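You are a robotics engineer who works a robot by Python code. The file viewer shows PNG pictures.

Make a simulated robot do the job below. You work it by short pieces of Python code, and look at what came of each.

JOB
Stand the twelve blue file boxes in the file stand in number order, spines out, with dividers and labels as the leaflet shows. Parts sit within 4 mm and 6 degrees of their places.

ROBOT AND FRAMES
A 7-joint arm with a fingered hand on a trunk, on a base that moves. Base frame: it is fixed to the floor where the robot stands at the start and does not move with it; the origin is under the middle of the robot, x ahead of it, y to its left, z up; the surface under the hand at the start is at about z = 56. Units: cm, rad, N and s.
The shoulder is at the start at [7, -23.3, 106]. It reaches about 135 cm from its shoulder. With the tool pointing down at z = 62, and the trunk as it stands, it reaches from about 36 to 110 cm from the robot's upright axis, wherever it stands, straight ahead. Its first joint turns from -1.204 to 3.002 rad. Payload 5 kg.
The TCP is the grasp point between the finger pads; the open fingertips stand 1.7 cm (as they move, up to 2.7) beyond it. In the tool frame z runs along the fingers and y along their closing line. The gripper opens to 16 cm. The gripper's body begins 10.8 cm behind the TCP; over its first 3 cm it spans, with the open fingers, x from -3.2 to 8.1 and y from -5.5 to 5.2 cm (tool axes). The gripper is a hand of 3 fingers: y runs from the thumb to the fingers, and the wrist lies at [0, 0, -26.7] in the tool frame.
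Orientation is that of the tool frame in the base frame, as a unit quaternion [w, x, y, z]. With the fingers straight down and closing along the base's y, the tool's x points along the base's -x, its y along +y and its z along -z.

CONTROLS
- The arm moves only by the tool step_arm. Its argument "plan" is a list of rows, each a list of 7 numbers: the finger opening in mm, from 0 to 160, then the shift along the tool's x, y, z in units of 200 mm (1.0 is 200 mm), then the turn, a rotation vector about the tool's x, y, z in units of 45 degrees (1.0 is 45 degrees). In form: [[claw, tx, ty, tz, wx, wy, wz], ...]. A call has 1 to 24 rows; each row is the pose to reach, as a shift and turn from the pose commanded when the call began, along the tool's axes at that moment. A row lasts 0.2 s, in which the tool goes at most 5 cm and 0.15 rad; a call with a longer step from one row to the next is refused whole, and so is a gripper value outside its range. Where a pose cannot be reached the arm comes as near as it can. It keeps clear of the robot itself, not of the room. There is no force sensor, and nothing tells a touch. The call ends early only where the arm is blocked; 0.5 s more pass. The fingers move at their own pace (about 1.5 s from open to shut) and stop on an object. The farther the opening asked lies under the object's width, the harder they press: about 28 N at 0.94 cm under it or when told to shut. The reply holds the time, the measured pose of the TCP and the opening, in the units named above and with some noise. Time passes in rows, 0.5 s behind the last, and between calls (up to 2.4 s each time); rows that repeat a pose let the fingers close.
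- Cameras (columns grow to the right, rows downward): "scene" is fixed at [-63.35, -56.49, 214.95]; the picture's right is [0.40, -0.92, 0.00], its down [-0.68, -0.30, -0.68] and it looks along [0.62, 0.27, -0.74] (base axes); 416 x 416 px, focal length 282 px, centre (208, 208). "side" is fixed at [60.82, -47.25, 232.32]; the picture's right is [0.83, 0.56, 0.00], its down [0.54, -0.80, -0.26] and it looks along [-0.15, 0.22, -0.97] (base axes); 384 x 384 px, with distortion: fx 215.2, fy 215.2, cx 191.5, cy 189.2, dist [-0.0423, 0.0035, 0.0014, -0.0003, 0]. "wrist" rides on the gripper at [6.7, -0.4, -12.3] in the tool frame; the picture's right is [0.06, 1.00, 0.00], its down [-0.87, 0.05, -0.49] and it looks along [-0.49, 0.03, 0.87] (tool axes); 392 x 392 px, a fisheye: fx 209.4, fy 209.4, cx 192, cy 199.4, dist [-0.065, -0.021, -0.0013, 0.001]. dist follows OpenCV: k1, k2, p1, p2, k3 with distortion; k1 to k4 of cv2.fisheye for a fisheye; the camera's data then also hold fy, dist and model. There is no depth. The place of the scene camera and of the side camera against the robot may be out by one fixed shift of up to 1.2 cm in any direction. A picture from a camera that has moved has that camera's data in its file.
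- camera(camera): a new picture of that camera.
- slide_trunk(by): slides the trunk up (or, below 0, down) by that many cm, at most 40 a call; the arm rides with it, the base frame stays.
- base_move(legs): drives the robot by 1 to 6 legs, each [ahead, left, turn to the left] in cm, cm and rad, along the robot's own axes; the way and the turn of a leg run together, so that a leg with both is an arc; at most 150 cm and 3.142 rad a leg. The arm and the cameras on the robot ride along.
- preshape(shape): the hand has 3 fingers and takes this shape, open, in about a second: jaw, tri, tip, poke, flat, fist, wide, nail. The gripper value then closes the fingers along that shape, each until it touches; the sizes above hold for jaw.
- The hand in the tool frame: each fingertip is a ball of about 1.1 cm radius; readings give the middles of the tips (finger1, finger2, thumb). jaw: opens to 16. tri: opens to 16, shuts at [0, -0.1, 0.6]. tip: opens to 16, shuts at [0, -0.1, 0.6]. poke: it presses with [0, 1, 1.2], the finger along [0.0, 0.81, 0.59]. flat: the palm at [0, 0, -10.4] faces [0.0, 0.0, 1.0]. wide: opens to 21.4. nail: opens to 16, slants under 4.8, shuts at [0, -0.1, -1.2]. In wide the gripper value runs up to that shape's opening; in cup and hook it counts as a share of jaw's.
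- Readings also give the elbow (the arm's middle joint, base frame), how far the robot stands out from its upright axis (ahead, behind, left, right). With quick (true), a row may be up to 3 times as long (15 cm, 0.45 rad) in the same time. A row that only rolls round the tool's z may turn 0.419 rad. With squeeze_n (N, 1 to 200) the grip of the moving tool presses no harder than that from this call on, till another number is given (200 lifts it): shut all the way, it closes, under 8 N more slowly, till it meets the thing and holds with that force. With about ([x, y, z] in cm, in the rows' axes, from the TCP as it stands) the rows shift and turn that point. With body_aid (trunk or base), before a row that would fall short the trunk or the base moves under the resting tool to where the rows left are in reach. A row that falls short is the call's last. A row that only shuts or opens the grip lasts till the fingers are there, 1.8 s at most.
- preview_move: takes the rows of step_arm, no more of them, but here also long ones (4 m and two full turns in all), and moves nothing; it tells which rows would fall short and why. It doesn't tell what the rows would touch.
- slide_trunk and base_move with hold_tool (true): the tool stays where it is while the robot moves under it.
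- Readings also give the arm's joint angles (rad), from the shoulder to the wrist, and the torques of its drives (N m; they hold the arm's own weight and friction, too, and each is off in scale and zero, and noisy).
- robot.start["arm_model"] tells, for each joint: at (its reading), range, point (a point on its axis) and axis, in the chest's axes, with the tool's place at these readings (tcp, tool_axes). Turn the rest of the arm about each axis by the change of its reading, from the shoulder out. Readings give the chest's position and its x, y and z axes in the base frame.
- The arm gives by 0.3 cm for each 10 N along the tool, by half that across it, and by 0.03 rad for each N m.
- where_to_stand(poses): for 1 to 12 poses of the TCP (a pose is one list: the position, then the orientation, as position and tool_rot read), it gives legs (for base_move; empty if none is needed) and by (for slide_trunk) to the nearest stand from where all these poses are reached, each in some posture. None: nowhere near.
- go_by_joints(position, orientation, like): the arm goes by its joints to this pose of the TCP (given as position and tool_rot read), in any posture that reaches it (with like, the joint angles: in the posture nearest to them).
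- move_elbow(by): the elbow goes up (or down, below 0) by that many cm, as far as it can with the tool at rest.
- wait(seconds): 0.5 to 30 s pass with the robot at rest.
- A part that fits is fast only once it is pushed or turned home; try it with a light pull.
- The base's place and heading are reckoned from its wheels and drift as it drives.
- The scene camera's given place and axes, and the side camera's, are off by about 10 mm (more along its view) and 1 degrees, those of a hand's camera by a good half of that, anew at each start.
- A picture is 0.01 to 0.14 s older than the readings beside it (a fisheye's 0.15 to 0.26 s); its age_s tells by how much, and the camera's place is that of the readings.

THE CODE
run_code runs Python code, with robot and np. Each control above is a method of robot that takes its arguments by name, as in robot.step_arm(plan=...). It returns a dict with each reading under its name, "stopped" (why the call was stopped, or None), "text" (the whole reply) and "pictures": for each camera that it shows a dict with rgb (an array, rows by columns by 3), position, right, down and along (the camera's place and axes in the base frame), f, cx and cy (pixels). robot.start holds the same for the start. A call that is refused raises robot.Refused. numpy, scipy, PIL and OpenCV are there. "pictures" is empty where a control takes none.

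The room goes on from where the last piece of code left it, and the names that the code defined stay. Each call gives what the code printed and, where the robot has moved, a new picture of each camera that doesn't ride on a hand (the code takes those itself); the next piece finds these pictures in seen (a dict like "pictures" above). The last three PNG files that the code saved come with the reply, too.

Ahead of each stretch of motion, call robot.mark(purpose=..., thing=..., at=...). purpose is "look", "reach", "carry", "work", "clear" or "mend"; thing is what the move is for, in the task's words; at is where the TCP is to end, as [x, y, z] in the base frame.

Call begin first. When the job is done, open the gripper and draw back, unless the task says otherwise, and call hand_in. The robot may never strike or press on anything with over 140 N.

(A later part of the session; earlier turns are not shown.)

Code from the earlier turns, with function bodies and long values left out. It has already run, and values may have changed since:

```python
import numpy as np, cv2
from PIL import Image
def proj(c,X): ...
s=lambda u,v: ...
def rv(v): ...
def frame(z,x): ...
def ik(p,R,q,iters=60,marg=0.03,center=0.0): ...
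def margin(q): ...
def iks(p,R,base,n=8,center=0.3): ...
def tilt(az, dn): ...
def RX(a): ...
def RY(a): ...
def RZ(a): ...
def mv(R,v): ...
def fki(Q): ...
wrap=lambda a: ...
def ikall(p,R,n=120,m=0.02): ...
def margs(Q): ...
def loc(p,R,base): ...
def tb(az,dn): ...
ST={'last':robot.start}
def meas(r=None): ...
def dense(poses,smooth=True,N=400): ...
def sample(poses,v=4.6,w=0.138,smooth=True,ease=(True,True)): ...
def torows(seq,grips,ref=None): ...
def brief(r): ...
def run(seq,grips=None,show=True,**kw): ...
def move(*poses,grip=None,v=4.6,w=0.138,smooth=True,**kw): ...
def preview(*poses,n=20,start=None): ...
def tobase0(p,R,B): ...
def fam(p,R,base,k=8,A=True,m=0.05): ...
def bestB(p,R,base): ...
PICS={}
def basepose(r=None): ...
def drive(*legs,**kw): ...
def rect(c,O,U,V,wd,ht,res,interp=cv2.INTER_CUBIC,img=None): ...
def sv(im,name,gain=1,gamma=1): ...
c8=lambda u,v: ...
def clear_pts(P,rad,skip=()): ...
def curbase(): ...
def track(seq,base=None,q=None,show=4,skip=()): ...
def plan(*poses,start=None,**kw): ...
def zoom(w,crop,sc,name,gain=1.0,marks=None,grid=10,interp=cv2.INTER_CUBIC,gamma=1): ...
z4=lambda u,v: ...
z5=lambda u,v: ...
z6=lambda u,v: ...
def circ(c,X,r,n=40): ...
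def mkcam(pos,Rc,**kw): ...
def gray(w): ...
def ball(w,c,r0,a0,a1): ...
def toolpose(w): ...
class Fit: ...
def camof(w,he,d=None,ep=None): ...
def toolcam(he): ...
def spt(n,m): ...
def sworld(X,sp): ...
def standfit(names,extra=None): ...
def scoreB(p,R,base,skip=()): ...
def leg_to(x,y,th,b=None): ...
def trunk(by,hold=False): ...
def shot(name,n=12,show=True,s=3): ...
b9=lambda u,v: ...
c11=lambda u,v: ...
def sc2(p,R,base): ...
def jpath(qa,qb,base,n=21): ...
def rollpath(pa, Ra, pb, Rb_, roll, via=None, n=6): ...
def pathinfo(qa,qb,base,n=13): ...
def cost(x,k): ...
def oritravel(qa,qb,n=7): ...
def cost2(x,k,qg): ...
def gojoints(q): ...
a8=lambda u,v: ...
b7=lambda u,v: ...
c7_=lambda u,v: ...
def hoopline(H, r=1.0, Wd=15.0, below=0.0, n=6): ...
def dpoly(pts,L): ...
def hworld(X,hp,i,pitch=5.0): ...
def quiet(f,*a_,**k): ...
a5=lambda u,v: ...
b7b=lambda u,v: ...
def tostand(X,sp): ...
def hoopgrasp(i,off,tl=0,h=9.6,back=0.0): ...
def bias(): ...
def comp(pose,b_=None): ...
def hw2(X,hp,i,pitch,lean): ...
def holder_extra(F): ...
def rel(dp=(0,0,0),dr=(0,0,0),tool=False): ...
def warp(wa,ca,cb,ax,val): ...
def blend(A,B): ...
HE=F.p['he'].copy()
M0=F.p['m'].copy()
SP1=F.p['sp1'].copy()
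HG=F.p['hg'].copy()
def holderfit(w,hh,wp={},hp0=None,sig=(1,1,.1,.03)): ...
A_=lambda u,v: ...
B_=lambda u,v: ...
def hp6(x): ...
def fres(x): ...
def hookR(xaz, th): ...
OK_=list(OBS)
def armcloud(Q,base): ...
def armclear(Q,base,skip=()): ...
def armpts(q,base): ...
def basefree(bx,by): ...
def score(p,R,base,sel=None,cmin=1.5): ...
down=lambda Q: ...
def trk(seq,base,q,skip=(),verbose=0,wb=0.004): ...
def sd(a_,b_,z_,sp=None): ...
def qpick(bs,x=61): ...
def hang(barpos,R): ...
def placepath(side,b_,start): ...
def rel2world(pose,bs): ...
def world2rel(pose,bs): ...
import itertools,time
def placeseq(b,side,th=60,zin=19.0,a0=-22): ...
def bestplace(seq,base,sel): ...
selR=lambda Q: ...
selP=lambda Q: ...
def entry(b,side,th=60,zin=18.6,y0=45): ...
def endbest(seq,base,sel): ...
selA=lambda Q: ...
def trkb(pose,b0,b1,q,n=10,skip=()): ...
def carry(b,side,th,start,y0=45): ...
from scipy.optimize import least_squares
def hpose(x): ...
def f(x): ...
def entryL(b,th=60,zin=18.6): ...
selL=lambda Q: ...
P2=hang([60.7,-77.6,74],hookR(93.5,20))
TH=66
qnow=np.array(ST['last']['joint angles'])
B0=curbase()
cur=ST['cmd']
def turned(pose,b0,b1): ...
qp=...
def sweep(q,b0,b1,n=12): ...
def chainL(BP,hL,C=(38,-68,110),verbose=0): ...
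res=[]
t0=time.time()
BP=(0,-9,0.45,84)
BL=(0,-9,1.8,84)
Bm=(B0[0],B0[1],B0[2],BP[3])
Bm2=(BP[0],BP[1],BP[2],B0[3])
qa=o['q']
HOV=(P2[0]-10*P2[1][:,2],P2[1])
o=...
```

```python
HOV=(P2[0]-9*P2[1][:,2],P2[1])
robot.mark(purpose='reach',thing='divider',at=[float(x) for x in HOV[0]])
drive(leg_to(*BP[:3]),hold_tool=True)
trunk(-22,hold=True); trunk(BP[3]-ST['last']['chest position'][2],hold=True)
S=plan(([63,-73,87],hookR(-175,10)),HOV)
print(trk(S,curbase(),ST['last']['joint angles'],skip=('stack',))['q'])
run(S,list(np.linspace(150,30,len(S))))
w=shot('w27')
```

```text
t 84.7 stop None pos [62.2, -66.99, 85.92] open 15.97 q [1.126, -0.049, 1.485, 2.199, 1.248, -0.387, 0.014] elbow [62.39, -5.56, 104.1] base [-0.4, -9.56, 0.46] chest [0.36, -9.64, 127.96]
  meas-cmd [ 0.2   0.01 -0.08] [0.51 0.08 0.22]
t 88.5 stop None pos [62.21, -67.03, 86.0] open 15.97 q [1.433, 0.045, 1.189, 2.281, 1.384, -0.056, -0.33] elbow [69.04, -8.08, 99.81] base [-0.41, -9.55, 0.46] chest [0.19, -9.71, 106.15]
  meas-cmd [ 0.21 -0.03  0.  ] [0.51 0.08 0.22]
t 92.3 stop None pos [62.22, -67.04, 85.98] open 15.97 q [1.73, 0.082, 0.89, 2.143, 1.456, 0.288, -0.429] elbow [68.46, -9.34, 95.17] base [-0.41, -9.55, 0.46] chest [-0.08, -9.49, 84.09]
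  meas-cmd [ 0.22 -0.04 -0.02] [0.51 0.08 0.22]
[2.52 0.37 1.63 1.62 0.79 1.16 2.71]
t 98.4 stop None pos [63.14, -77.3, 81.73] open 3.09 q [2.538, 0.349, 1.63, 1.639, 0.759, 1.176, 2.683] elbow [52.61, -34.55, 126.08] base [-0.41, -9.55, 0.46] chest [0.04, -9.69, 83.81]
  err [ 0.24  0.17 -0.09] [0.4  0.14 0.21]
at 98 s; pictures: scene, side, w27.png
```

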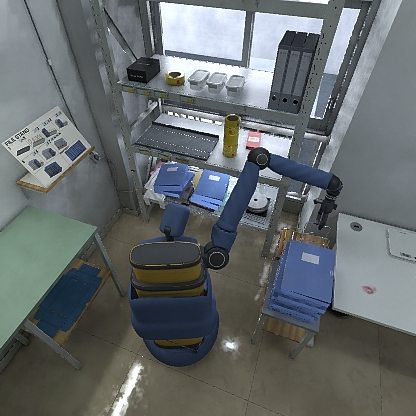

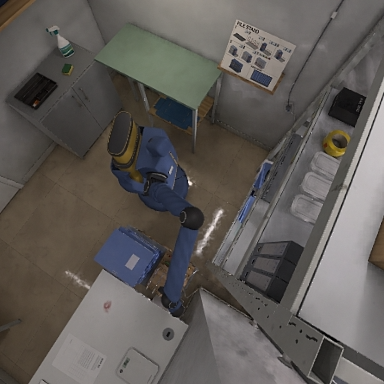

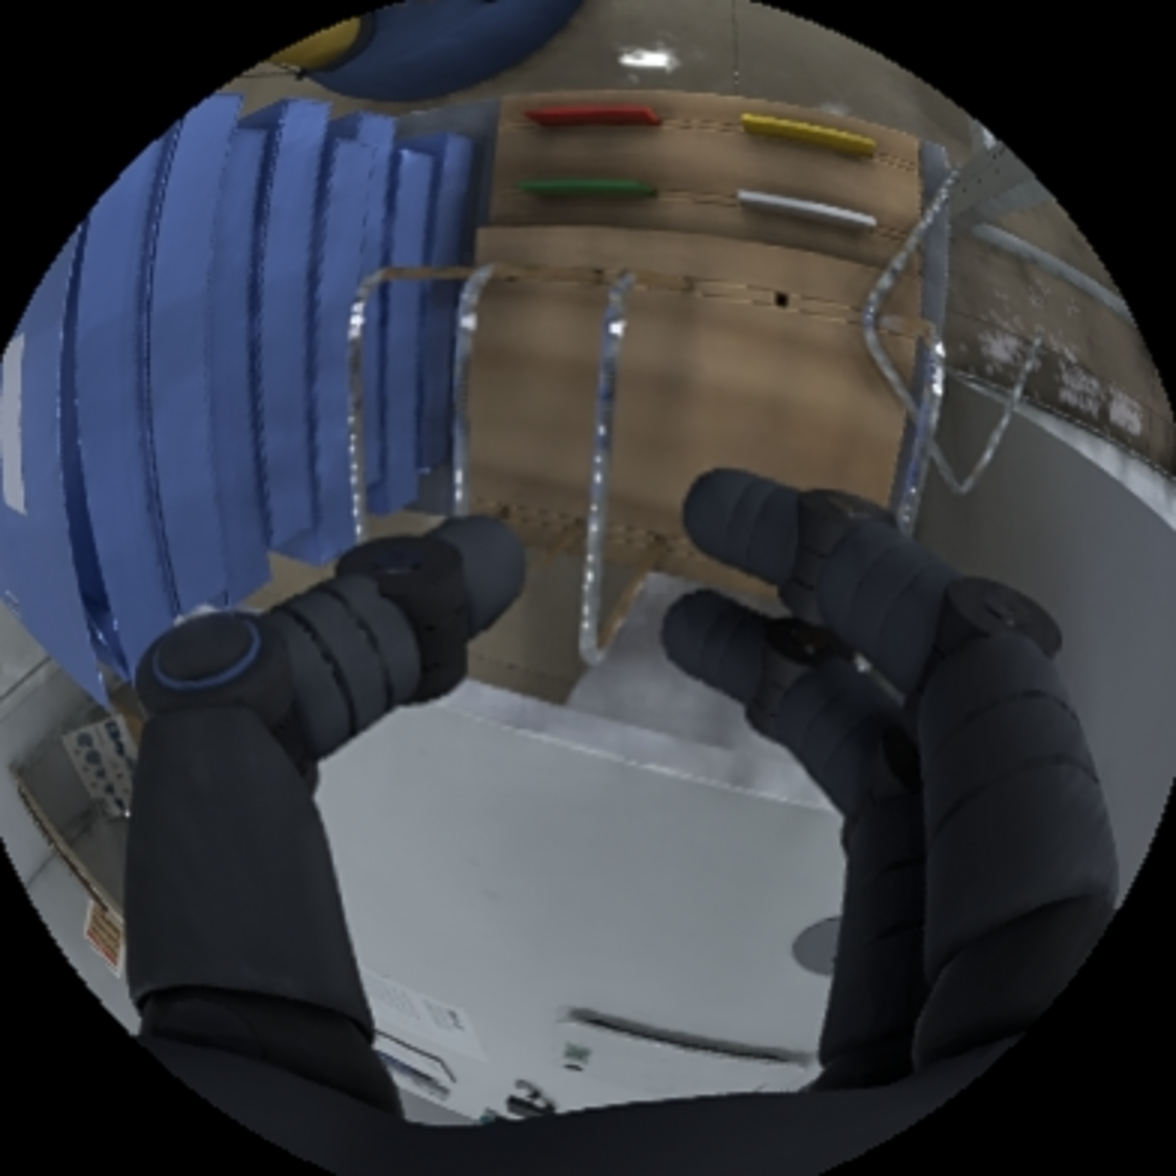

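```python
w=PICS['w27']; c=camof(w,HE)
hh={('F',3):s(781,298)}
wp={2:np.array([s(*p) for p in [(616,325),(608,385),(602,450),(597,510),(592,575),(590,630)]]),
    1:np.array([s(*p) for p in [(470,318),(463,380),(460,450),(460,500)]]),
    0:np.array([s(*p) for p in [(357,320),(355,380),(357,450),(360,520),(420,272)]]),
    4:np.array([s(*p) for p in [(938,360),(932,410),(918,470),(907,520)]])}
hp,lean=holderfit(w,hh,wp,sig=(2,2,.3,.03))
mk=[(proj(c,hworld([x_,0,0],hp,i)),(255,0,0)) for x_ in (0,15) for i in range(5)]+[(proj(c,hw2(hoopline(HG[0],HG[1]),hp,i,5,lean[i])),(0,255,0),1) for i in (0,1,2,4)]
zoom(w,(100,70,330,240),5,'z1.png',gain=1.4,marks=mk)
print(hw2([7.5,0,14.25],hp,2,5,lean[2]))
```

```text
hp [ 50.29 -71.45  59.76  -1.51] [0.1  0.09 0.2  0.01] lean [-0.    0.   -0.01  0.   -0.03] res [ 1.   1.3 -1.1  0.4  0.7  0.6  0.2 -1.4 -2.5  0.   1.   0.9 -0.8  0.   0.   0.6 -0.7 -1.  -0.4  0.8  0.2]
[[ 60.92 -78.34  74.  ]]
at 98 s; pictures: z1.png
```

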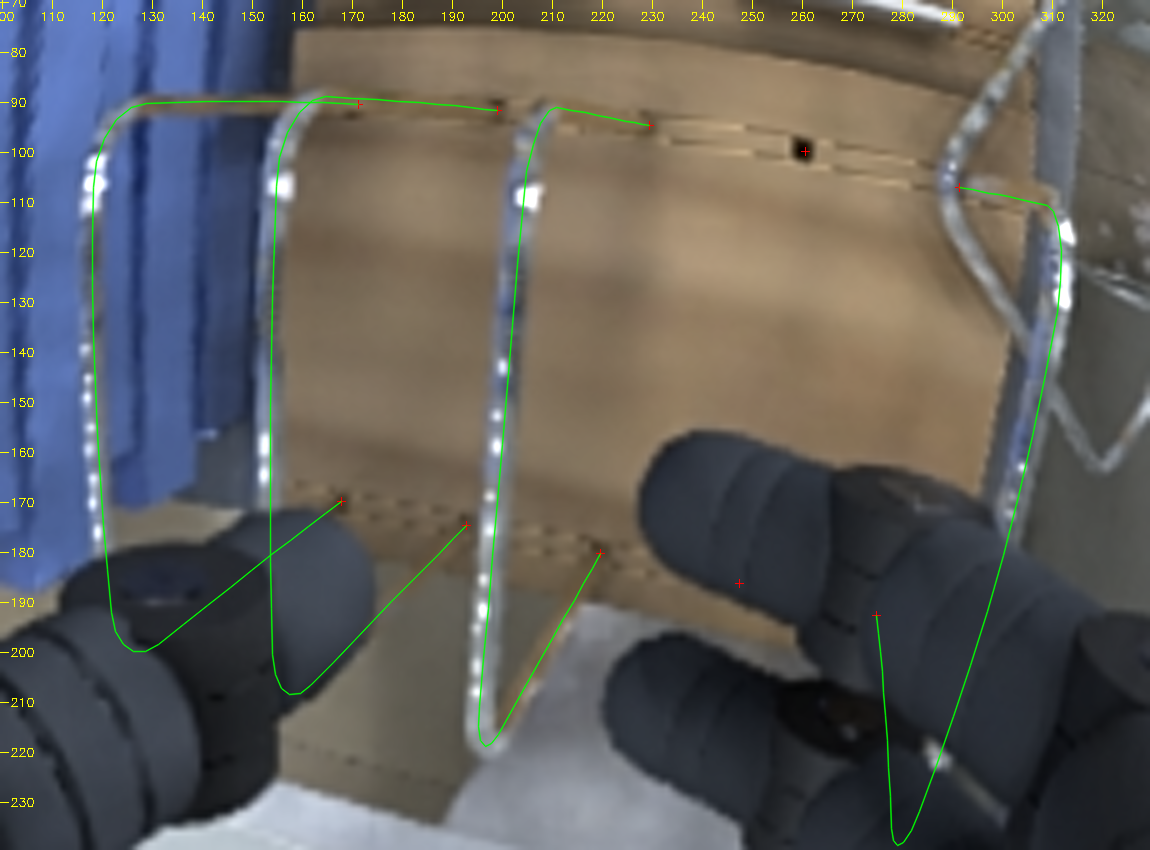

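```python
HP=hp.copy()
bar=hw2([7.5,0,14.25],hp,2,5,lean[2])[0]
RK=hookR(93.5,20)
G=bar-RK@[0,0,-1.3]-[0.1,0.1,0]
robot.mark(purpose='reach',thing='divider',at=[float(x) for x in G])
S=plan((G,RK),v=3.0); run(S,list(np.linspace(28,20,len(S))))
r=run([ST['cmd']],0); print(r['fingertips'])
w=shot('w28',n=6)
c=camof(w,HE)
zoom(w,(100,50,330,280),5,'z1.png',gain=1.4,marks=[(proj(c,hw2(hoopline(HG[0],HG[1]),hp,i,5,lean[i])),(0,255,0),1) for i in (2,)])
```

```text
t 99.9 stop None pos [60.4, -78.44, 72.71] open 1.95 q [2.436, 0.398, 1.635, 1.737, 0.724, 1.005, 2.595] elbow [56.69, -35.47, 122.06] base [-0.41, -9.55, 0.46] chest [-0.1, -9.87, 83.83]
  err [ 0.02  0.02 -0.07] [0.5  0.23 0.28]
t 101.2 stop None pos [60.38, -78.42, 72.66] open 0.0 q [2.436, 0.398, 1.635, 1.738, 0.724, 1.004, 2.595] elbow [56.78, -35.32, 122.18] base [-0.41, -9.55, 0.46] chest [-0.1, -9.86, 83.83]
  err [-0.    0.04 -0.12] [0.5  0.23 0.28]
[[1.57, 0.52, 0.5], [-1.55, 0.5, 0.5], [-0.03, -0.63, 0.3]]
at 101 s; pictures: scene, side, w28.png, z1.png
```

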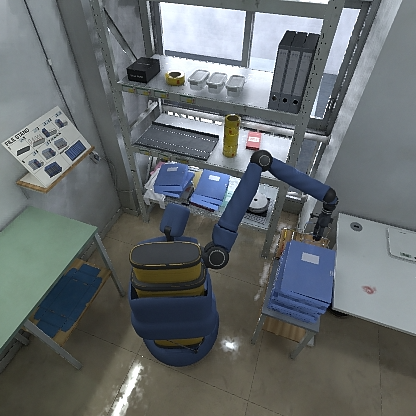

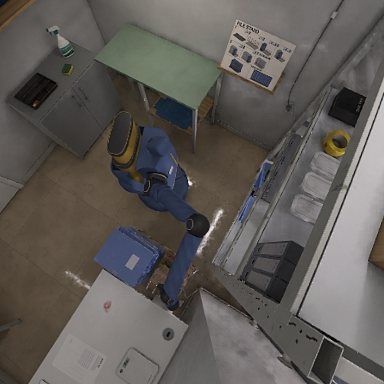

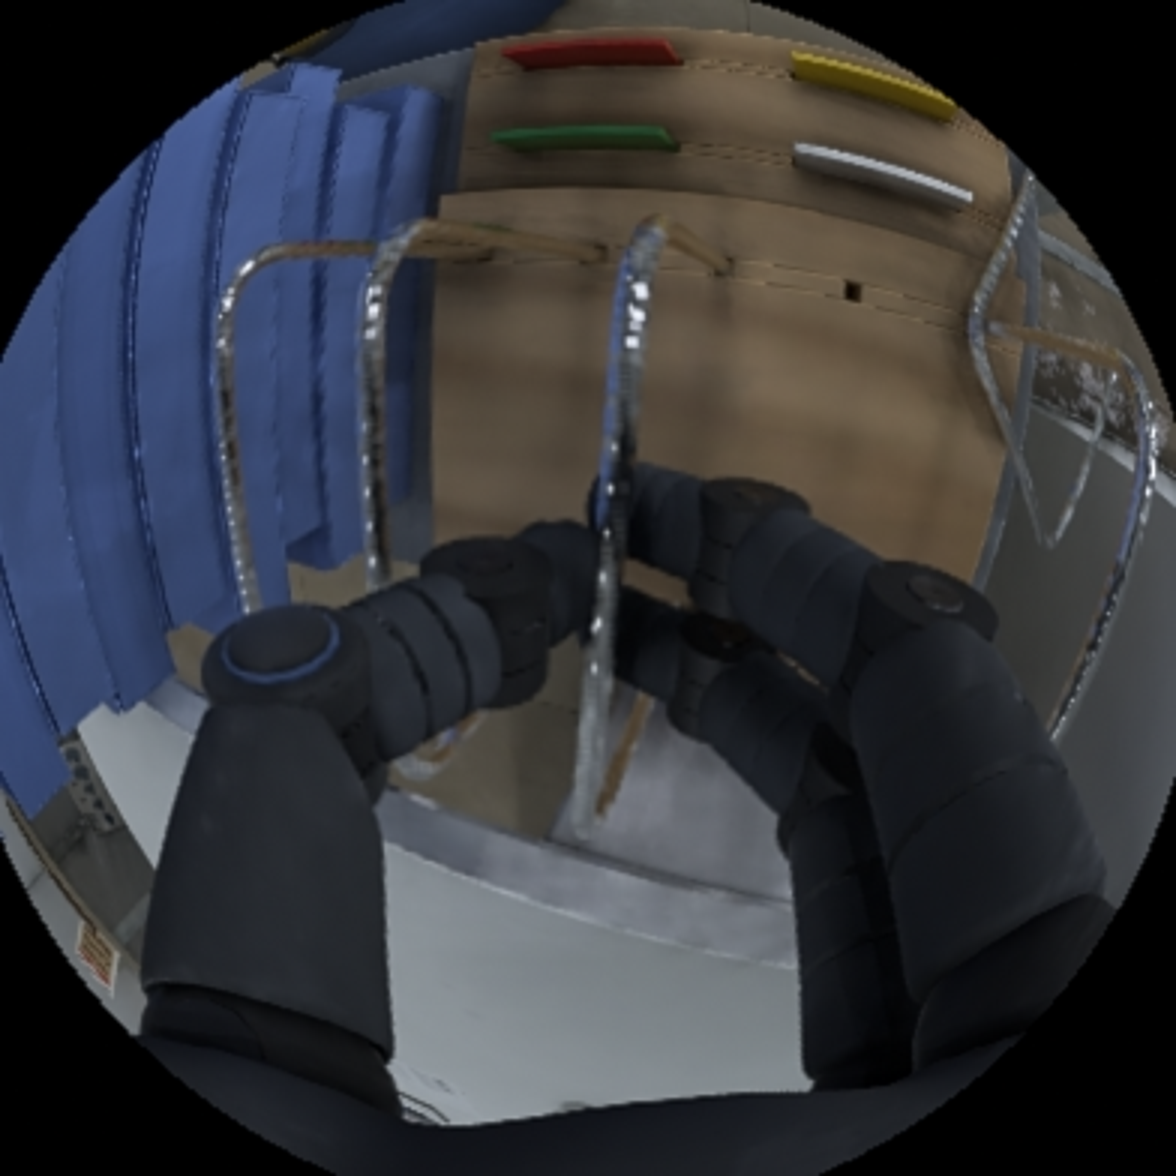

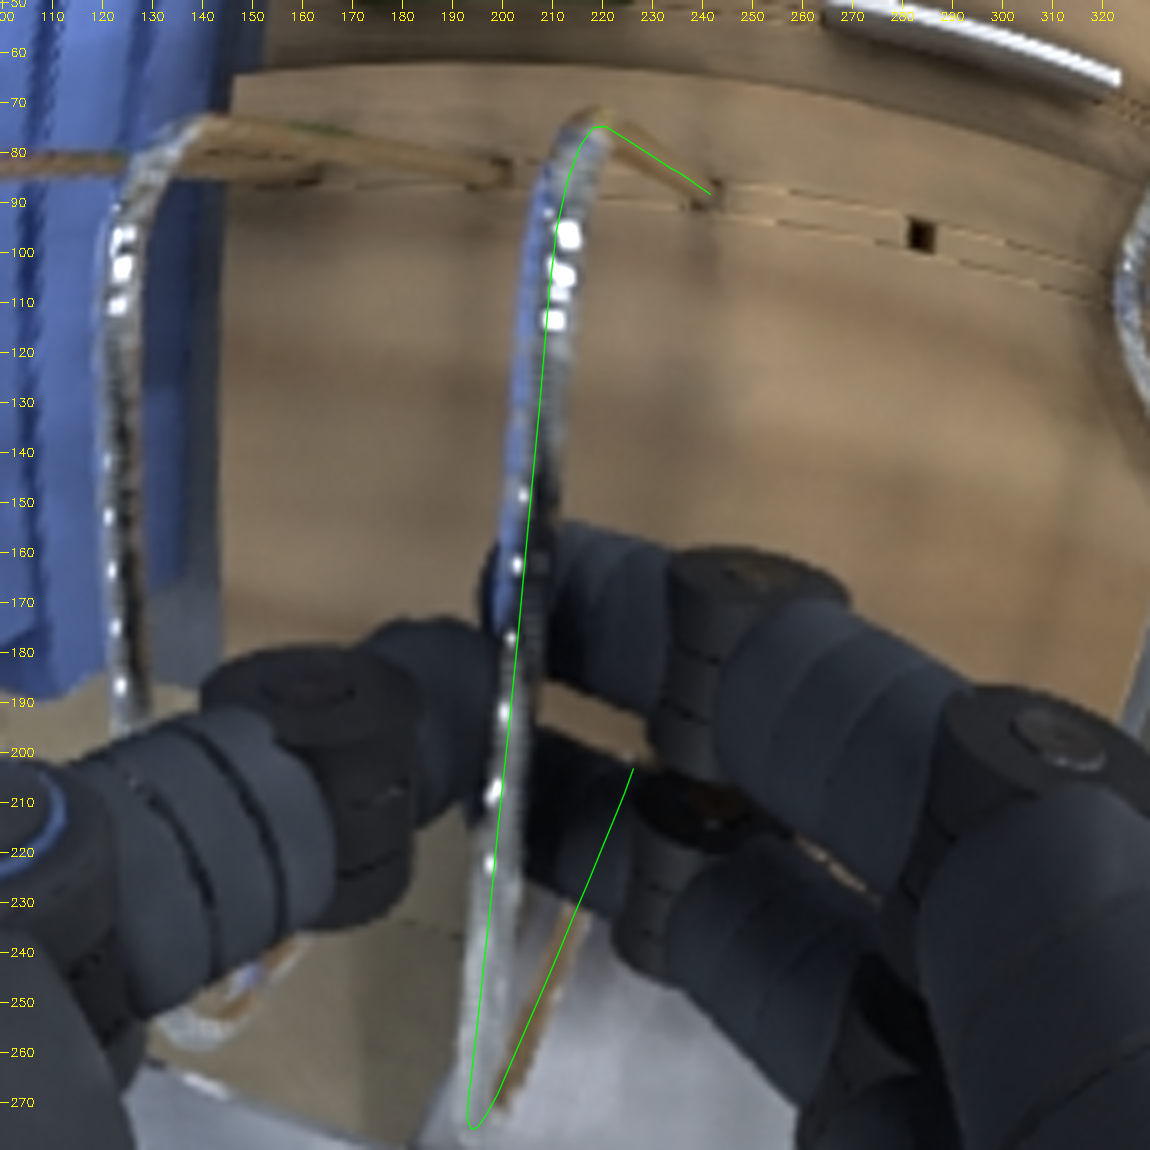

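```python
robot.mark(purpose='carry',thing='divider',at=[float(x) for x in sd(7.5,-54,15)])
p0,R0=ST['cmd']
r=run([(p0+[0,0,z_],R0) for z_ in (0.6,1.4,2.4,3.6,5.0,6.4,7.4,8)]); print(r['fingertips'])
fr=[robot.camera(camera='wrist')['pictures']['wrist']['rgb'] for i in range(3)]
w=shot('w29',n=6)
```

```text
t 103.4 stop None pos [60.65, -78.38, 80.49] open 0.0 q [2.525, 0.353, 1.595, 1.681, 0.74, 1.136, 2.618] elbow [53.15, -34.33, 125.92] base [-0.41, -9.55, 0.46] chest [-0.11, -9.87, 83.82]
  err [ 0.27  0.08 -0.29] [0.5  0.23 0.28]
[[1.5, 0.53, 0.58], [-1.55, 0.5, 0.5], [-0.03, -0.63, 0.3]]
at 103 s; pictures: scene, side, w29.png
```

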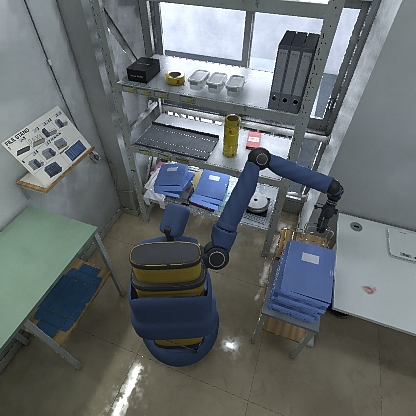

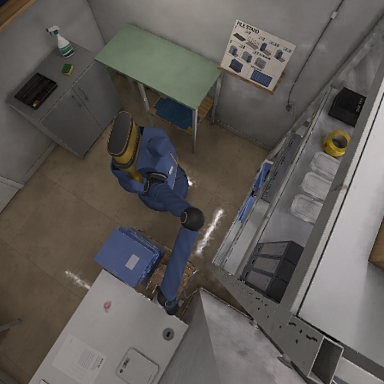

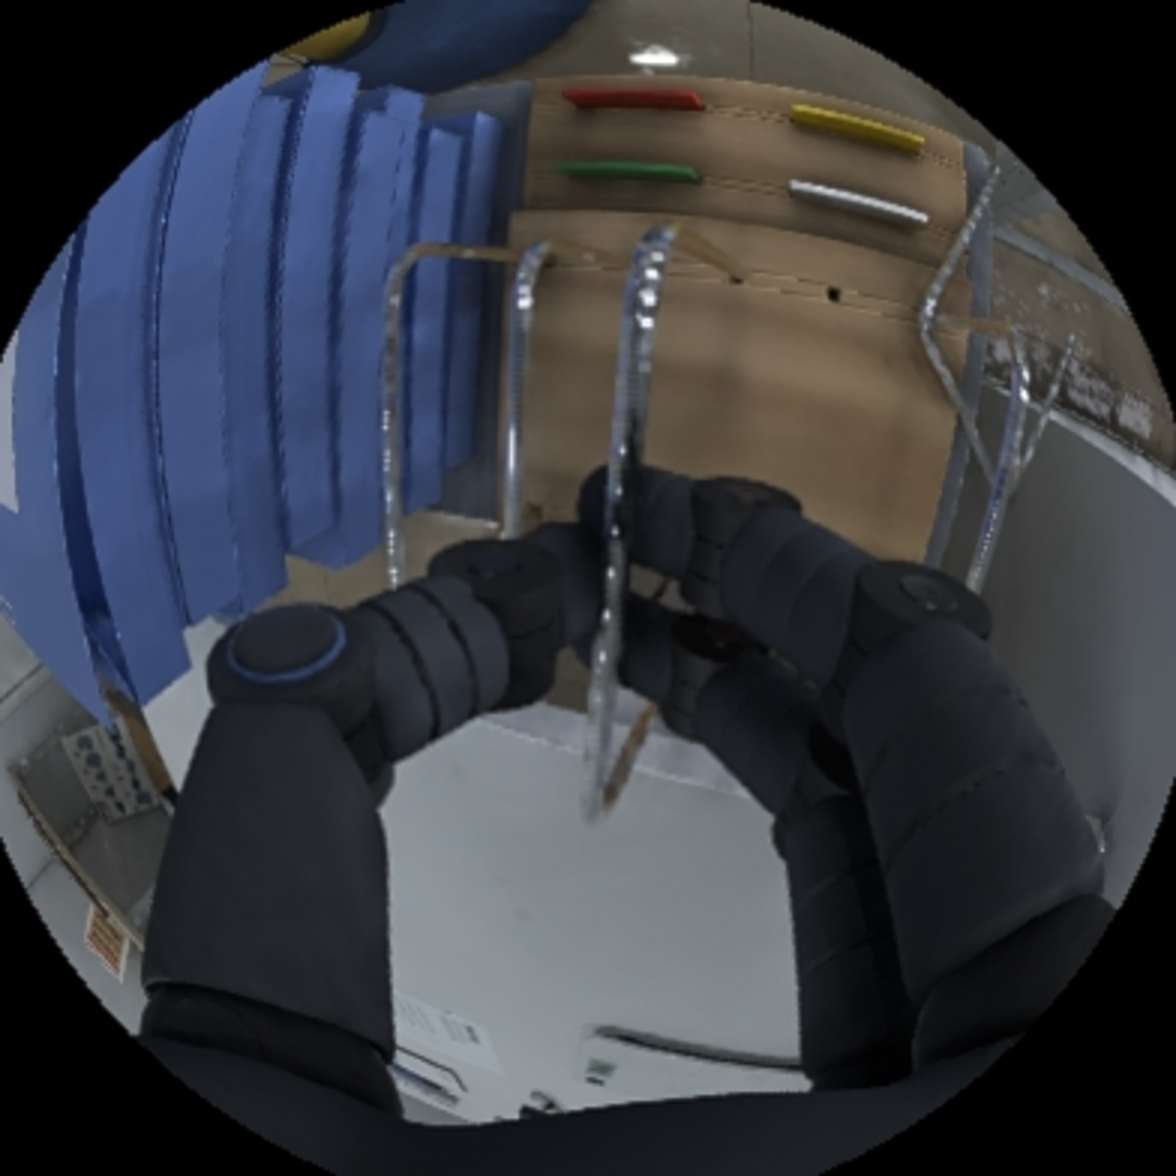

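```python
BP=curbase(); BL=(BP[0],BP[1],1.8,BP[3])
E=hang(sd(-25,-42,18.6),hookR(183.2,TH)); Cp=turned(E,BL,BP); print(Cp[0])
S=plan(hang([60.8,-77,94],hookR(96,36)),hang([55,-73,106],hookR(101,55)),Cp,v=4.2,w=0.1)
o=trk(S,BP,ST['last']['joint angles'],verbose=4); print(o['m'],o['cl'],sweep(o['q'],BP,BL))
r=run(S); print(r['fingertips'])
w=shot('w30',n=6)
q=np.array(r['joint angles']); print(sweep(q,BP,BL))
for b in (-54,):
    S=entryL(b,TH); o2=trk(plan(S[2],S[4],start=E)+[S[5]],BL,q,verbose=3); print(o2['m'],o2['cl'])
```

```text
[ 40.62 -66.52 110.93]
0 [ 60. -78.  83.] [2.53 0.36 1.6  1.63 0.73 1.2  2.63] m 0.37 E [ 53. -35. 126.] 9.6 wallR
4 [ 58. -76.  99.] [2.46 0.28 1.53 1.46 0.76 1.63 2.54] m 0.38 E [ 54. -29. 125.] 3.3 wallR
8 [ 48. -70. 109.] [1.99 0.22 0.99 1.64 1.07 1.48 2.14] m 0.40 E [ 66. -19. 108.] 10.7 postR
11 [ 41. -67. 111.] [1.73 0.29 0.71 1.84 1.07 1.27 1.75] m 0.40 E [ 71. -20.  95.] 4.7 sh1
0.33 (3.3, 'wallR', 4) (3.3, 'sh1')
t 106.9 stop None pos [40.88, -66.72, 111.0] open 0.0 q [1.751, 0.269, 0.714, 1.854, 0.993, 1.281, 1.688] elbow [70.71, -19.71, 96.09] base [-0.41, -9.55, 0.46] chest [0.1, -9.75, 83.92]
  err [ 0.26 -0.2   0.07] [ 0.28 -0.06  0.27]
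[[1.5, 0.53, 0.58], [-1.47, 0.53, 0.61], [0.0, -0.58, 0.24]]
(3.8, 'beam')
0 [ 66.  16. 111.] [1.75 0.3  0.73 1.85 0.98 1.25 1.69] m 0.49 E [27. 57. 96.] 6.7 leaf
3 [ 76.   8. 111.] [1.82 0.49 0.76 1.77 0.91 1.11 1.64] m 0.56 E [37. 54. 99.] 5.4 beam
6 [ 89.   6. 111.] [1.99 0.61 0.84 1.51 0.85 1.16 1.77] m 0.62 E [ 45.  49. 104.] 1.6 beam
9 [ 98.   7. 111.] [2.14 0.69 0.9  1.27 0.77 1.28 1.84] m 0.69 E [ 50.  44. 108.] 3.0 beam
10 [ 98.   7. 107.] [2.07 0.7  0.95 1.33 0.77 1.23 1.86] m 0.69 E [ 50.  45. 106.] 6.3 beam
0.49 (1.4, 'beam', 7)
at 109 s; pictures: scene, side, w30.png
```

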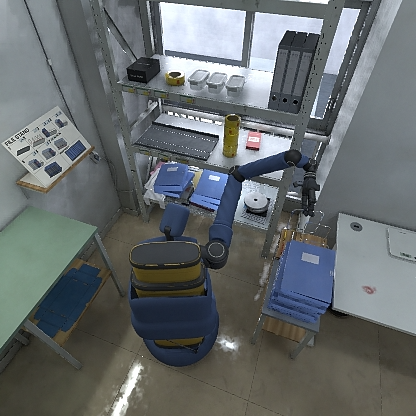

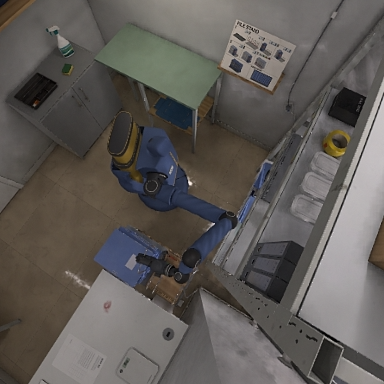

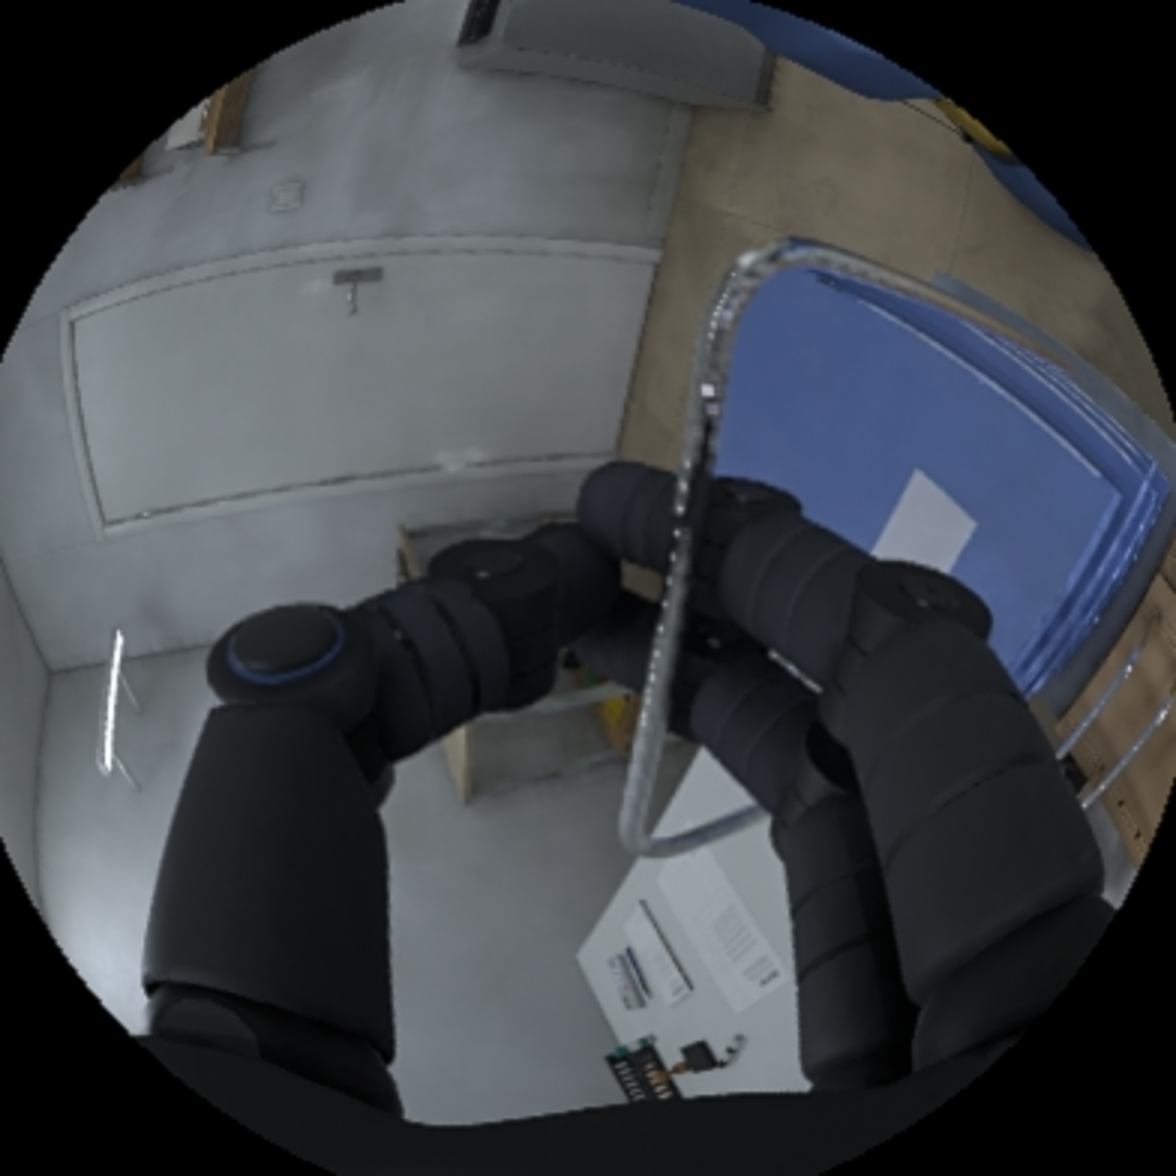

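```python
drive([0,0,1.8-basepose()[2]])
w=shot('w31',n=12)
c=camof(w,HE)
names=['hF%d'%i for i in range(5)]+['hB%d'%i for i in range(5)]
print({n:proj(c,sworld(spt(n,M0),SP1))[0].round() for n in names})
```

```text
t 115.5 stop None pos [64.18, 19.24, 111.11] open 0.0 q [1.747, 0.272, 0.71, 1.855, 0.993, 1.278, 1.681] elbow [24.22, 58.18, 96.17] base [-0.25, -9.32, 1.829] chest [0.04, -9.02, 83.82]
  meas-cmd [ 0.39 -0.22  0.18] [0.   0.42 0.2 ]
{'hF0': array([345., 383.]), 'hF1': array([333., 368.]), 'hF2': array([305., 333.]), 'hF3': array([272., 292.]), 'hF4': array([240., 254.]), 'hB0': array([313., 399.]), 'hB1': array([296., 384.]), 'hB2': array([273., 355.]), 'hB3': array([249., 324.]), 'hB4': array([226., 291.])}
at 119 s; pictures: scene, side, w31.png
```

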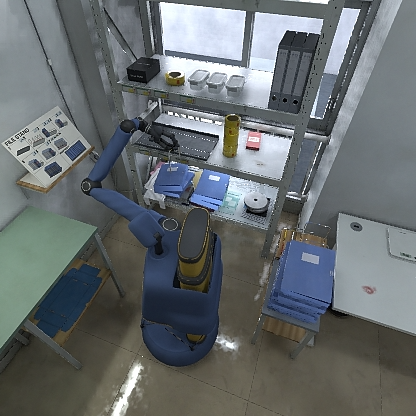

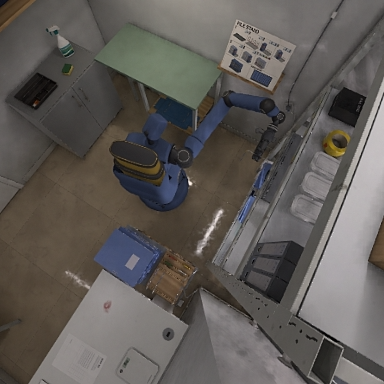

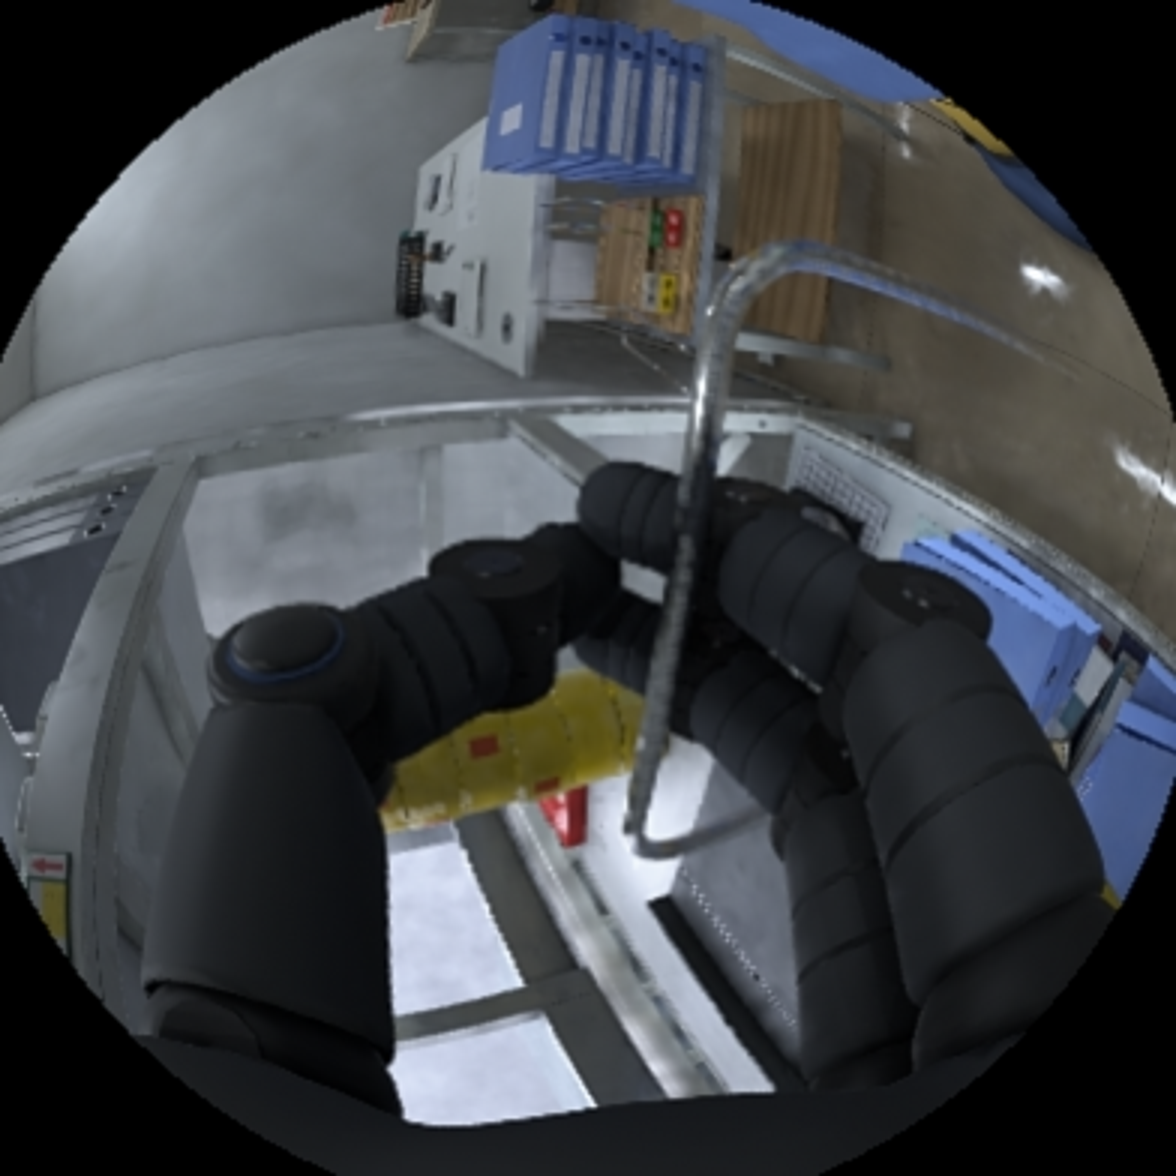

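```python
w=shot('w31',n=20,show=False); c=camof(w,HE)
def sline(A,B,sp,n=20): return sworld(np.linspace(A,B,n),sp)
def standmarks(c,sp):
    m=M0; bR=m[3]-m[8]; bL=m[8]
    Ls=[([m[7],bL,0],[m[7],bR,0]),([m[7],bR,0],[m[10],bR,0]),([m[10],bR,0],[m[10],bL,0]),([m[10],bR,m[11]],[m[10],bL,m[11]]),([m[10],bR,0],[m[10],bR,m[11]]),([m[7],bL,0],[m[10],bL,0])]
    mk=[(vis(c,sline(A,B,sp)),(0,255,0),1) for A,B in Ls]
    mk+=[(vis(c,sworld([spt(n,M0) for n in names+['s%s%d'%(k,i) for k in 'LR' for i in range(4)]],sp)),(255,0,0))]
    return [m_ for m_ in mk if len(m_[0])]
def vis(c,X):
    X=np.atleast_2d(X); d=X-c['position']; ok=(d@c['along'])/np.linalg.norm(d,axis=1)>0.35; return proj(c,X[ok]) if ok.any() else np.zeros((0,2))
mk=standmarks(c,SP1)+[(vis(c,sline([a_,3,z_-92.15],[a_,-105,z_-92.15],SP1)),col,1) for a_,z_,col in [(-10.5,131,(255,255,0)),(-6,131,(255,0,255)),(-10.5,138.5,(0,255,255))]]
zoom(w,(0,100,392,392),3,'z1.png',gain=1.3,marks=mk,grid=20)
zoom(w,(195,65,385,165),6,'z2.png',gain=1.8)
zoom(w,(190,150,290,320),7,'z3.png',gain=1.5)
```

```text
at 128 s; pictures: z1.png, z2.png, z3.png
```

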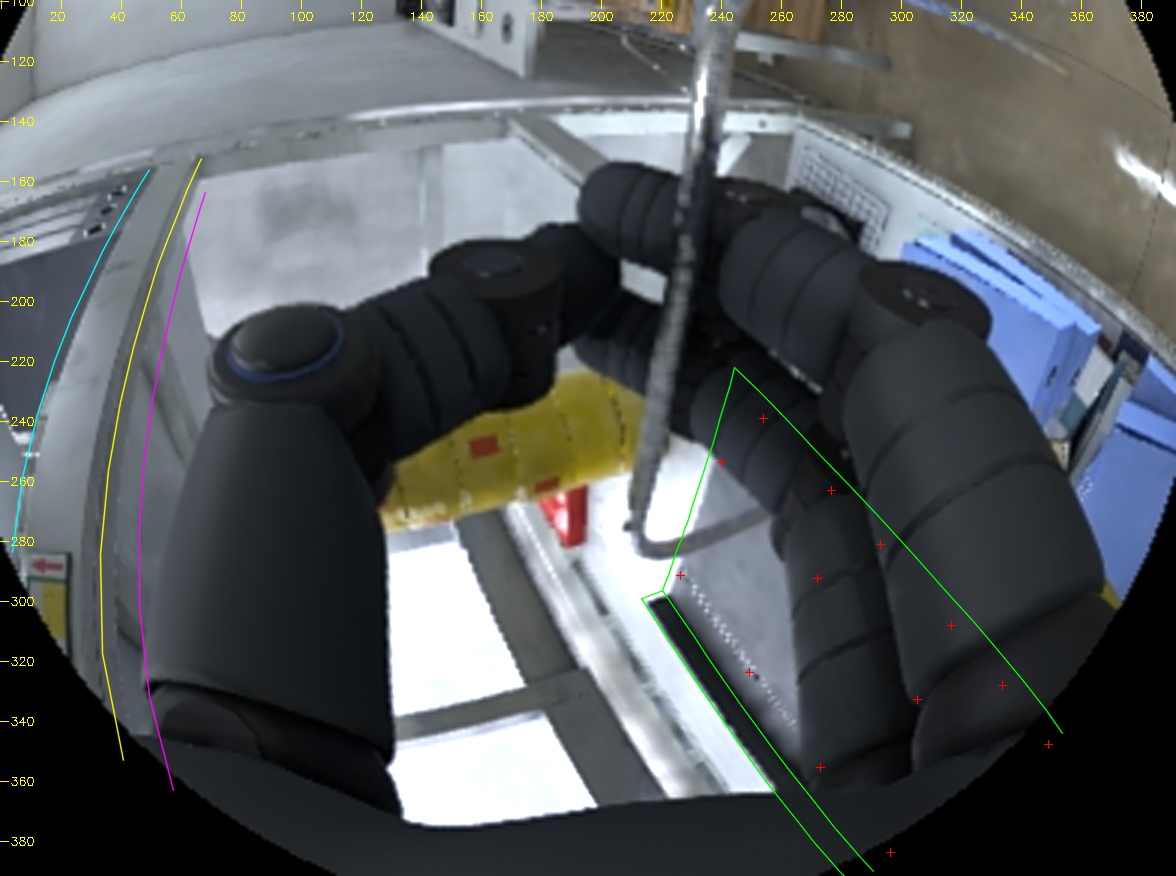

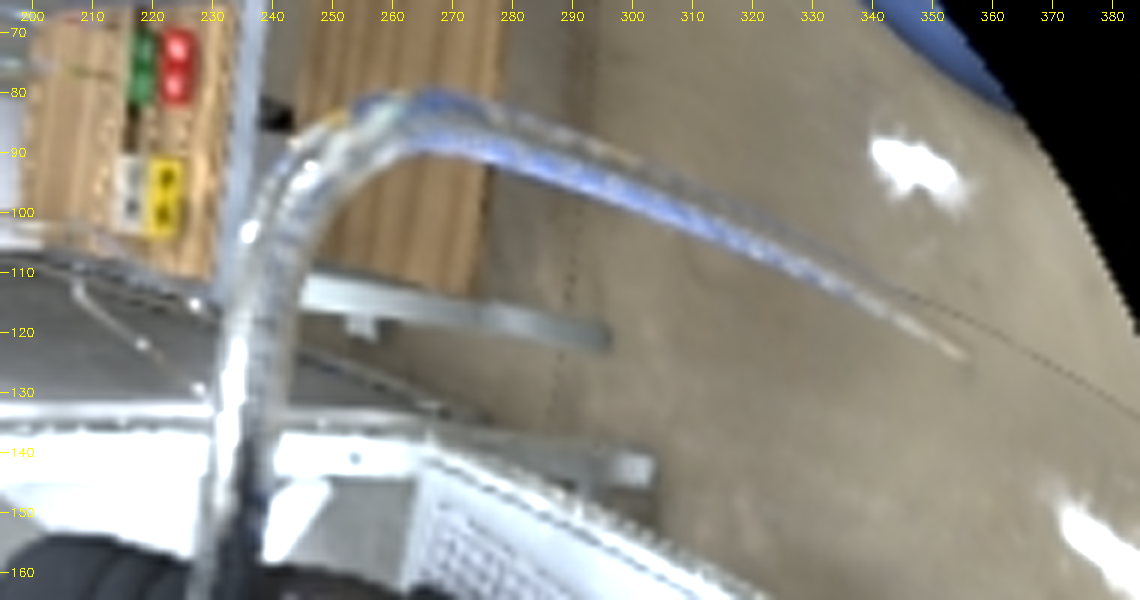

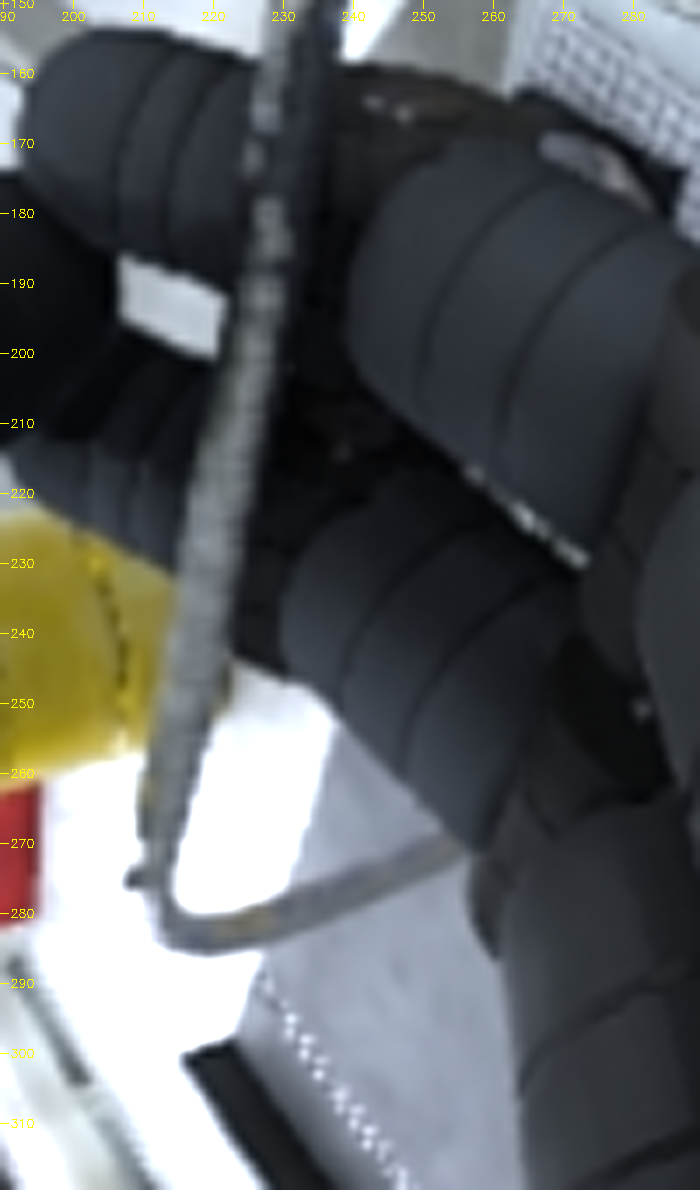

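```python
fr=[];ts=[]
for i in range(8):
    r=robot.camera(camera='wrist'); fr.append(r['pictures']['wrist']['rgb']); ts.append(r.get('time_s'))
print(ts)
ims=[zoom(f_,(300,90,380,140),6,None,gain=1.9) for f_ in fr]
Image.fromarray(np.vstack([np.hstack(ims[i:i+2]) for i in range(0,8,2)])).save('z1.png')
```

```text
[None, None, None, None, None, None, None, None]
at 132 s; pictures: z1.png
```

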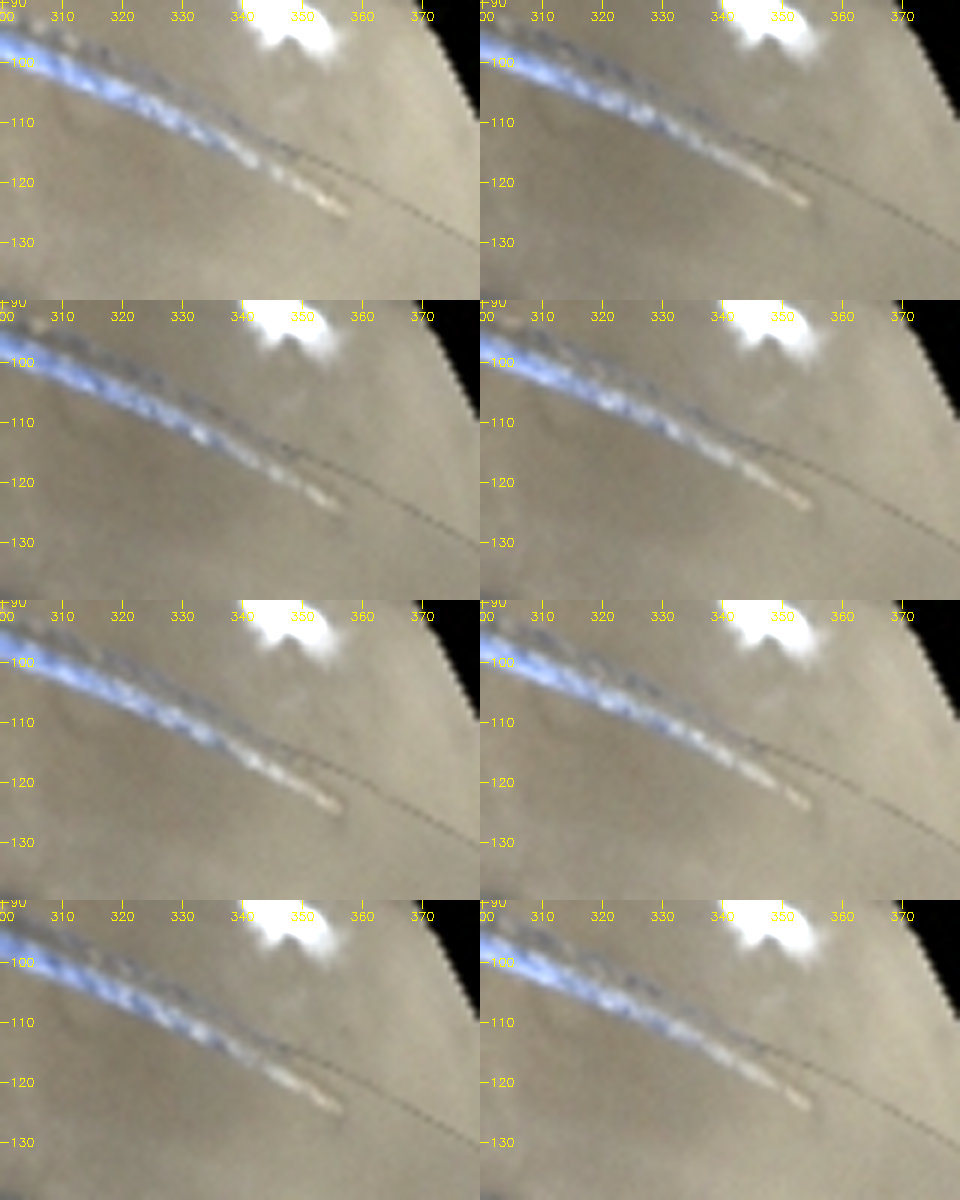

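```python
def ULine(L=16.85): return hoopline(L,2,15,0)-[7.5,0,L]   # bar-centred; first point = tip at -x
def hoopfit(w,wp,tips={},x0=None,L=16.85,sL=0.3,hangs=0.02,show=True,sig=0.6):
    """pose of the hanging divider in the world; its x axis runs along tool x. tips: {+1/-1:(u,v)}"""
    c=camof(w,HE); p,R=w['tp']; R0=frame([0,0,1],R[:,0]); p0=p+R@[0,1.4,-1.7]
    def pose(x): return p0+x[:3],R0@rv(x[3:6])
    def f(x):
        P,Rh=pose(x); U=proj(c,ULine(x[6])@Rh.T+P); out=[dpoly(wp,U)/sig,[(x[6]-L)/sL],[Rh[2,1]/hangs],x[:3]/2]
        for k,uv in tips.items(): out.append((U[-1 if k>0 else 0]-uv)/0.8)
        return np.concatenate(out)
    o=least_squares(f,np.r_[np.zeros(6),L]); P,Rh=pose(o.x); Lf=o.x[6]; J=o.jac; C=np.linalg.inv(J.T@J)
    def tp(x): P,Rh=pose(x); return np.r_[P+Rh@[7.5,0,-x[6]],P+Rh@[-7.5,0,-x[6]]]
    Jt=np.array([(tp(o.x+np.eye(7)[i]*1e-4)-tp(o.x))/1e-4 for i in range(7)]).T
    if show: print('seat',R.T@(P-p),'L %.2f'%Lf,'rot(deg, about x,y,z)',np.degrees(o.x[3:6]),'rms %.2f'%np.sqrt((o.fun[:len(wp)]**2).mean()),'tips',tp(o.x),'sd',np.sqrt(np.diag(Jt@C@Jt.T)))
    return P,Rh,Lf
wp=np.array([(268,85),(280,87.5),(300,95.5),(320,104),(340,114.5),(257,87),(247,94),(241,104),(238,118),(235.5,135),(233.5,150),(231,165),(227.5,185),(224.5,205),(220.5,225),(217,245),(213.5,260),(212,272),(213,280),(219,283),(228,281),(240,277),(253,271.5)])
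w=PICS['w31']
for hs in (0.002,0.05):
    P,Rh,Lf=hoopfit(w,wp,{1:(356.5,123.8)},hangs=hs)
c=camof(w,HE); zoom(w,(190,65,385,300),5,'z1.png',gain=1.6,marks=[(proj(c,ULine(Lf)@Rh.T+P),(0,255,0),1)])
```

```text
seat [-0.2   1.36 -1.79] L 17.10 rot(deg, about x,y,z) [-0.05 -0.01 -0.82] rms 0.65 tips [56.7  20.96 93.45 71.66 22.07 93.45] sd [0.06 0.07 0.24 0.05 0.04 0.23]
seat [-0.2   1.37 -1.73] L 16.78 rot(deg, about x,y,z) [-0.99  0.11 -0.68] rms 0.56 tips [56.71 21.17 93.72 71.67 22.31 93.75] sd [0.06 0.13 0.27 0.05 0.13 0.28]
at 132 s; pictures: z1.png
```

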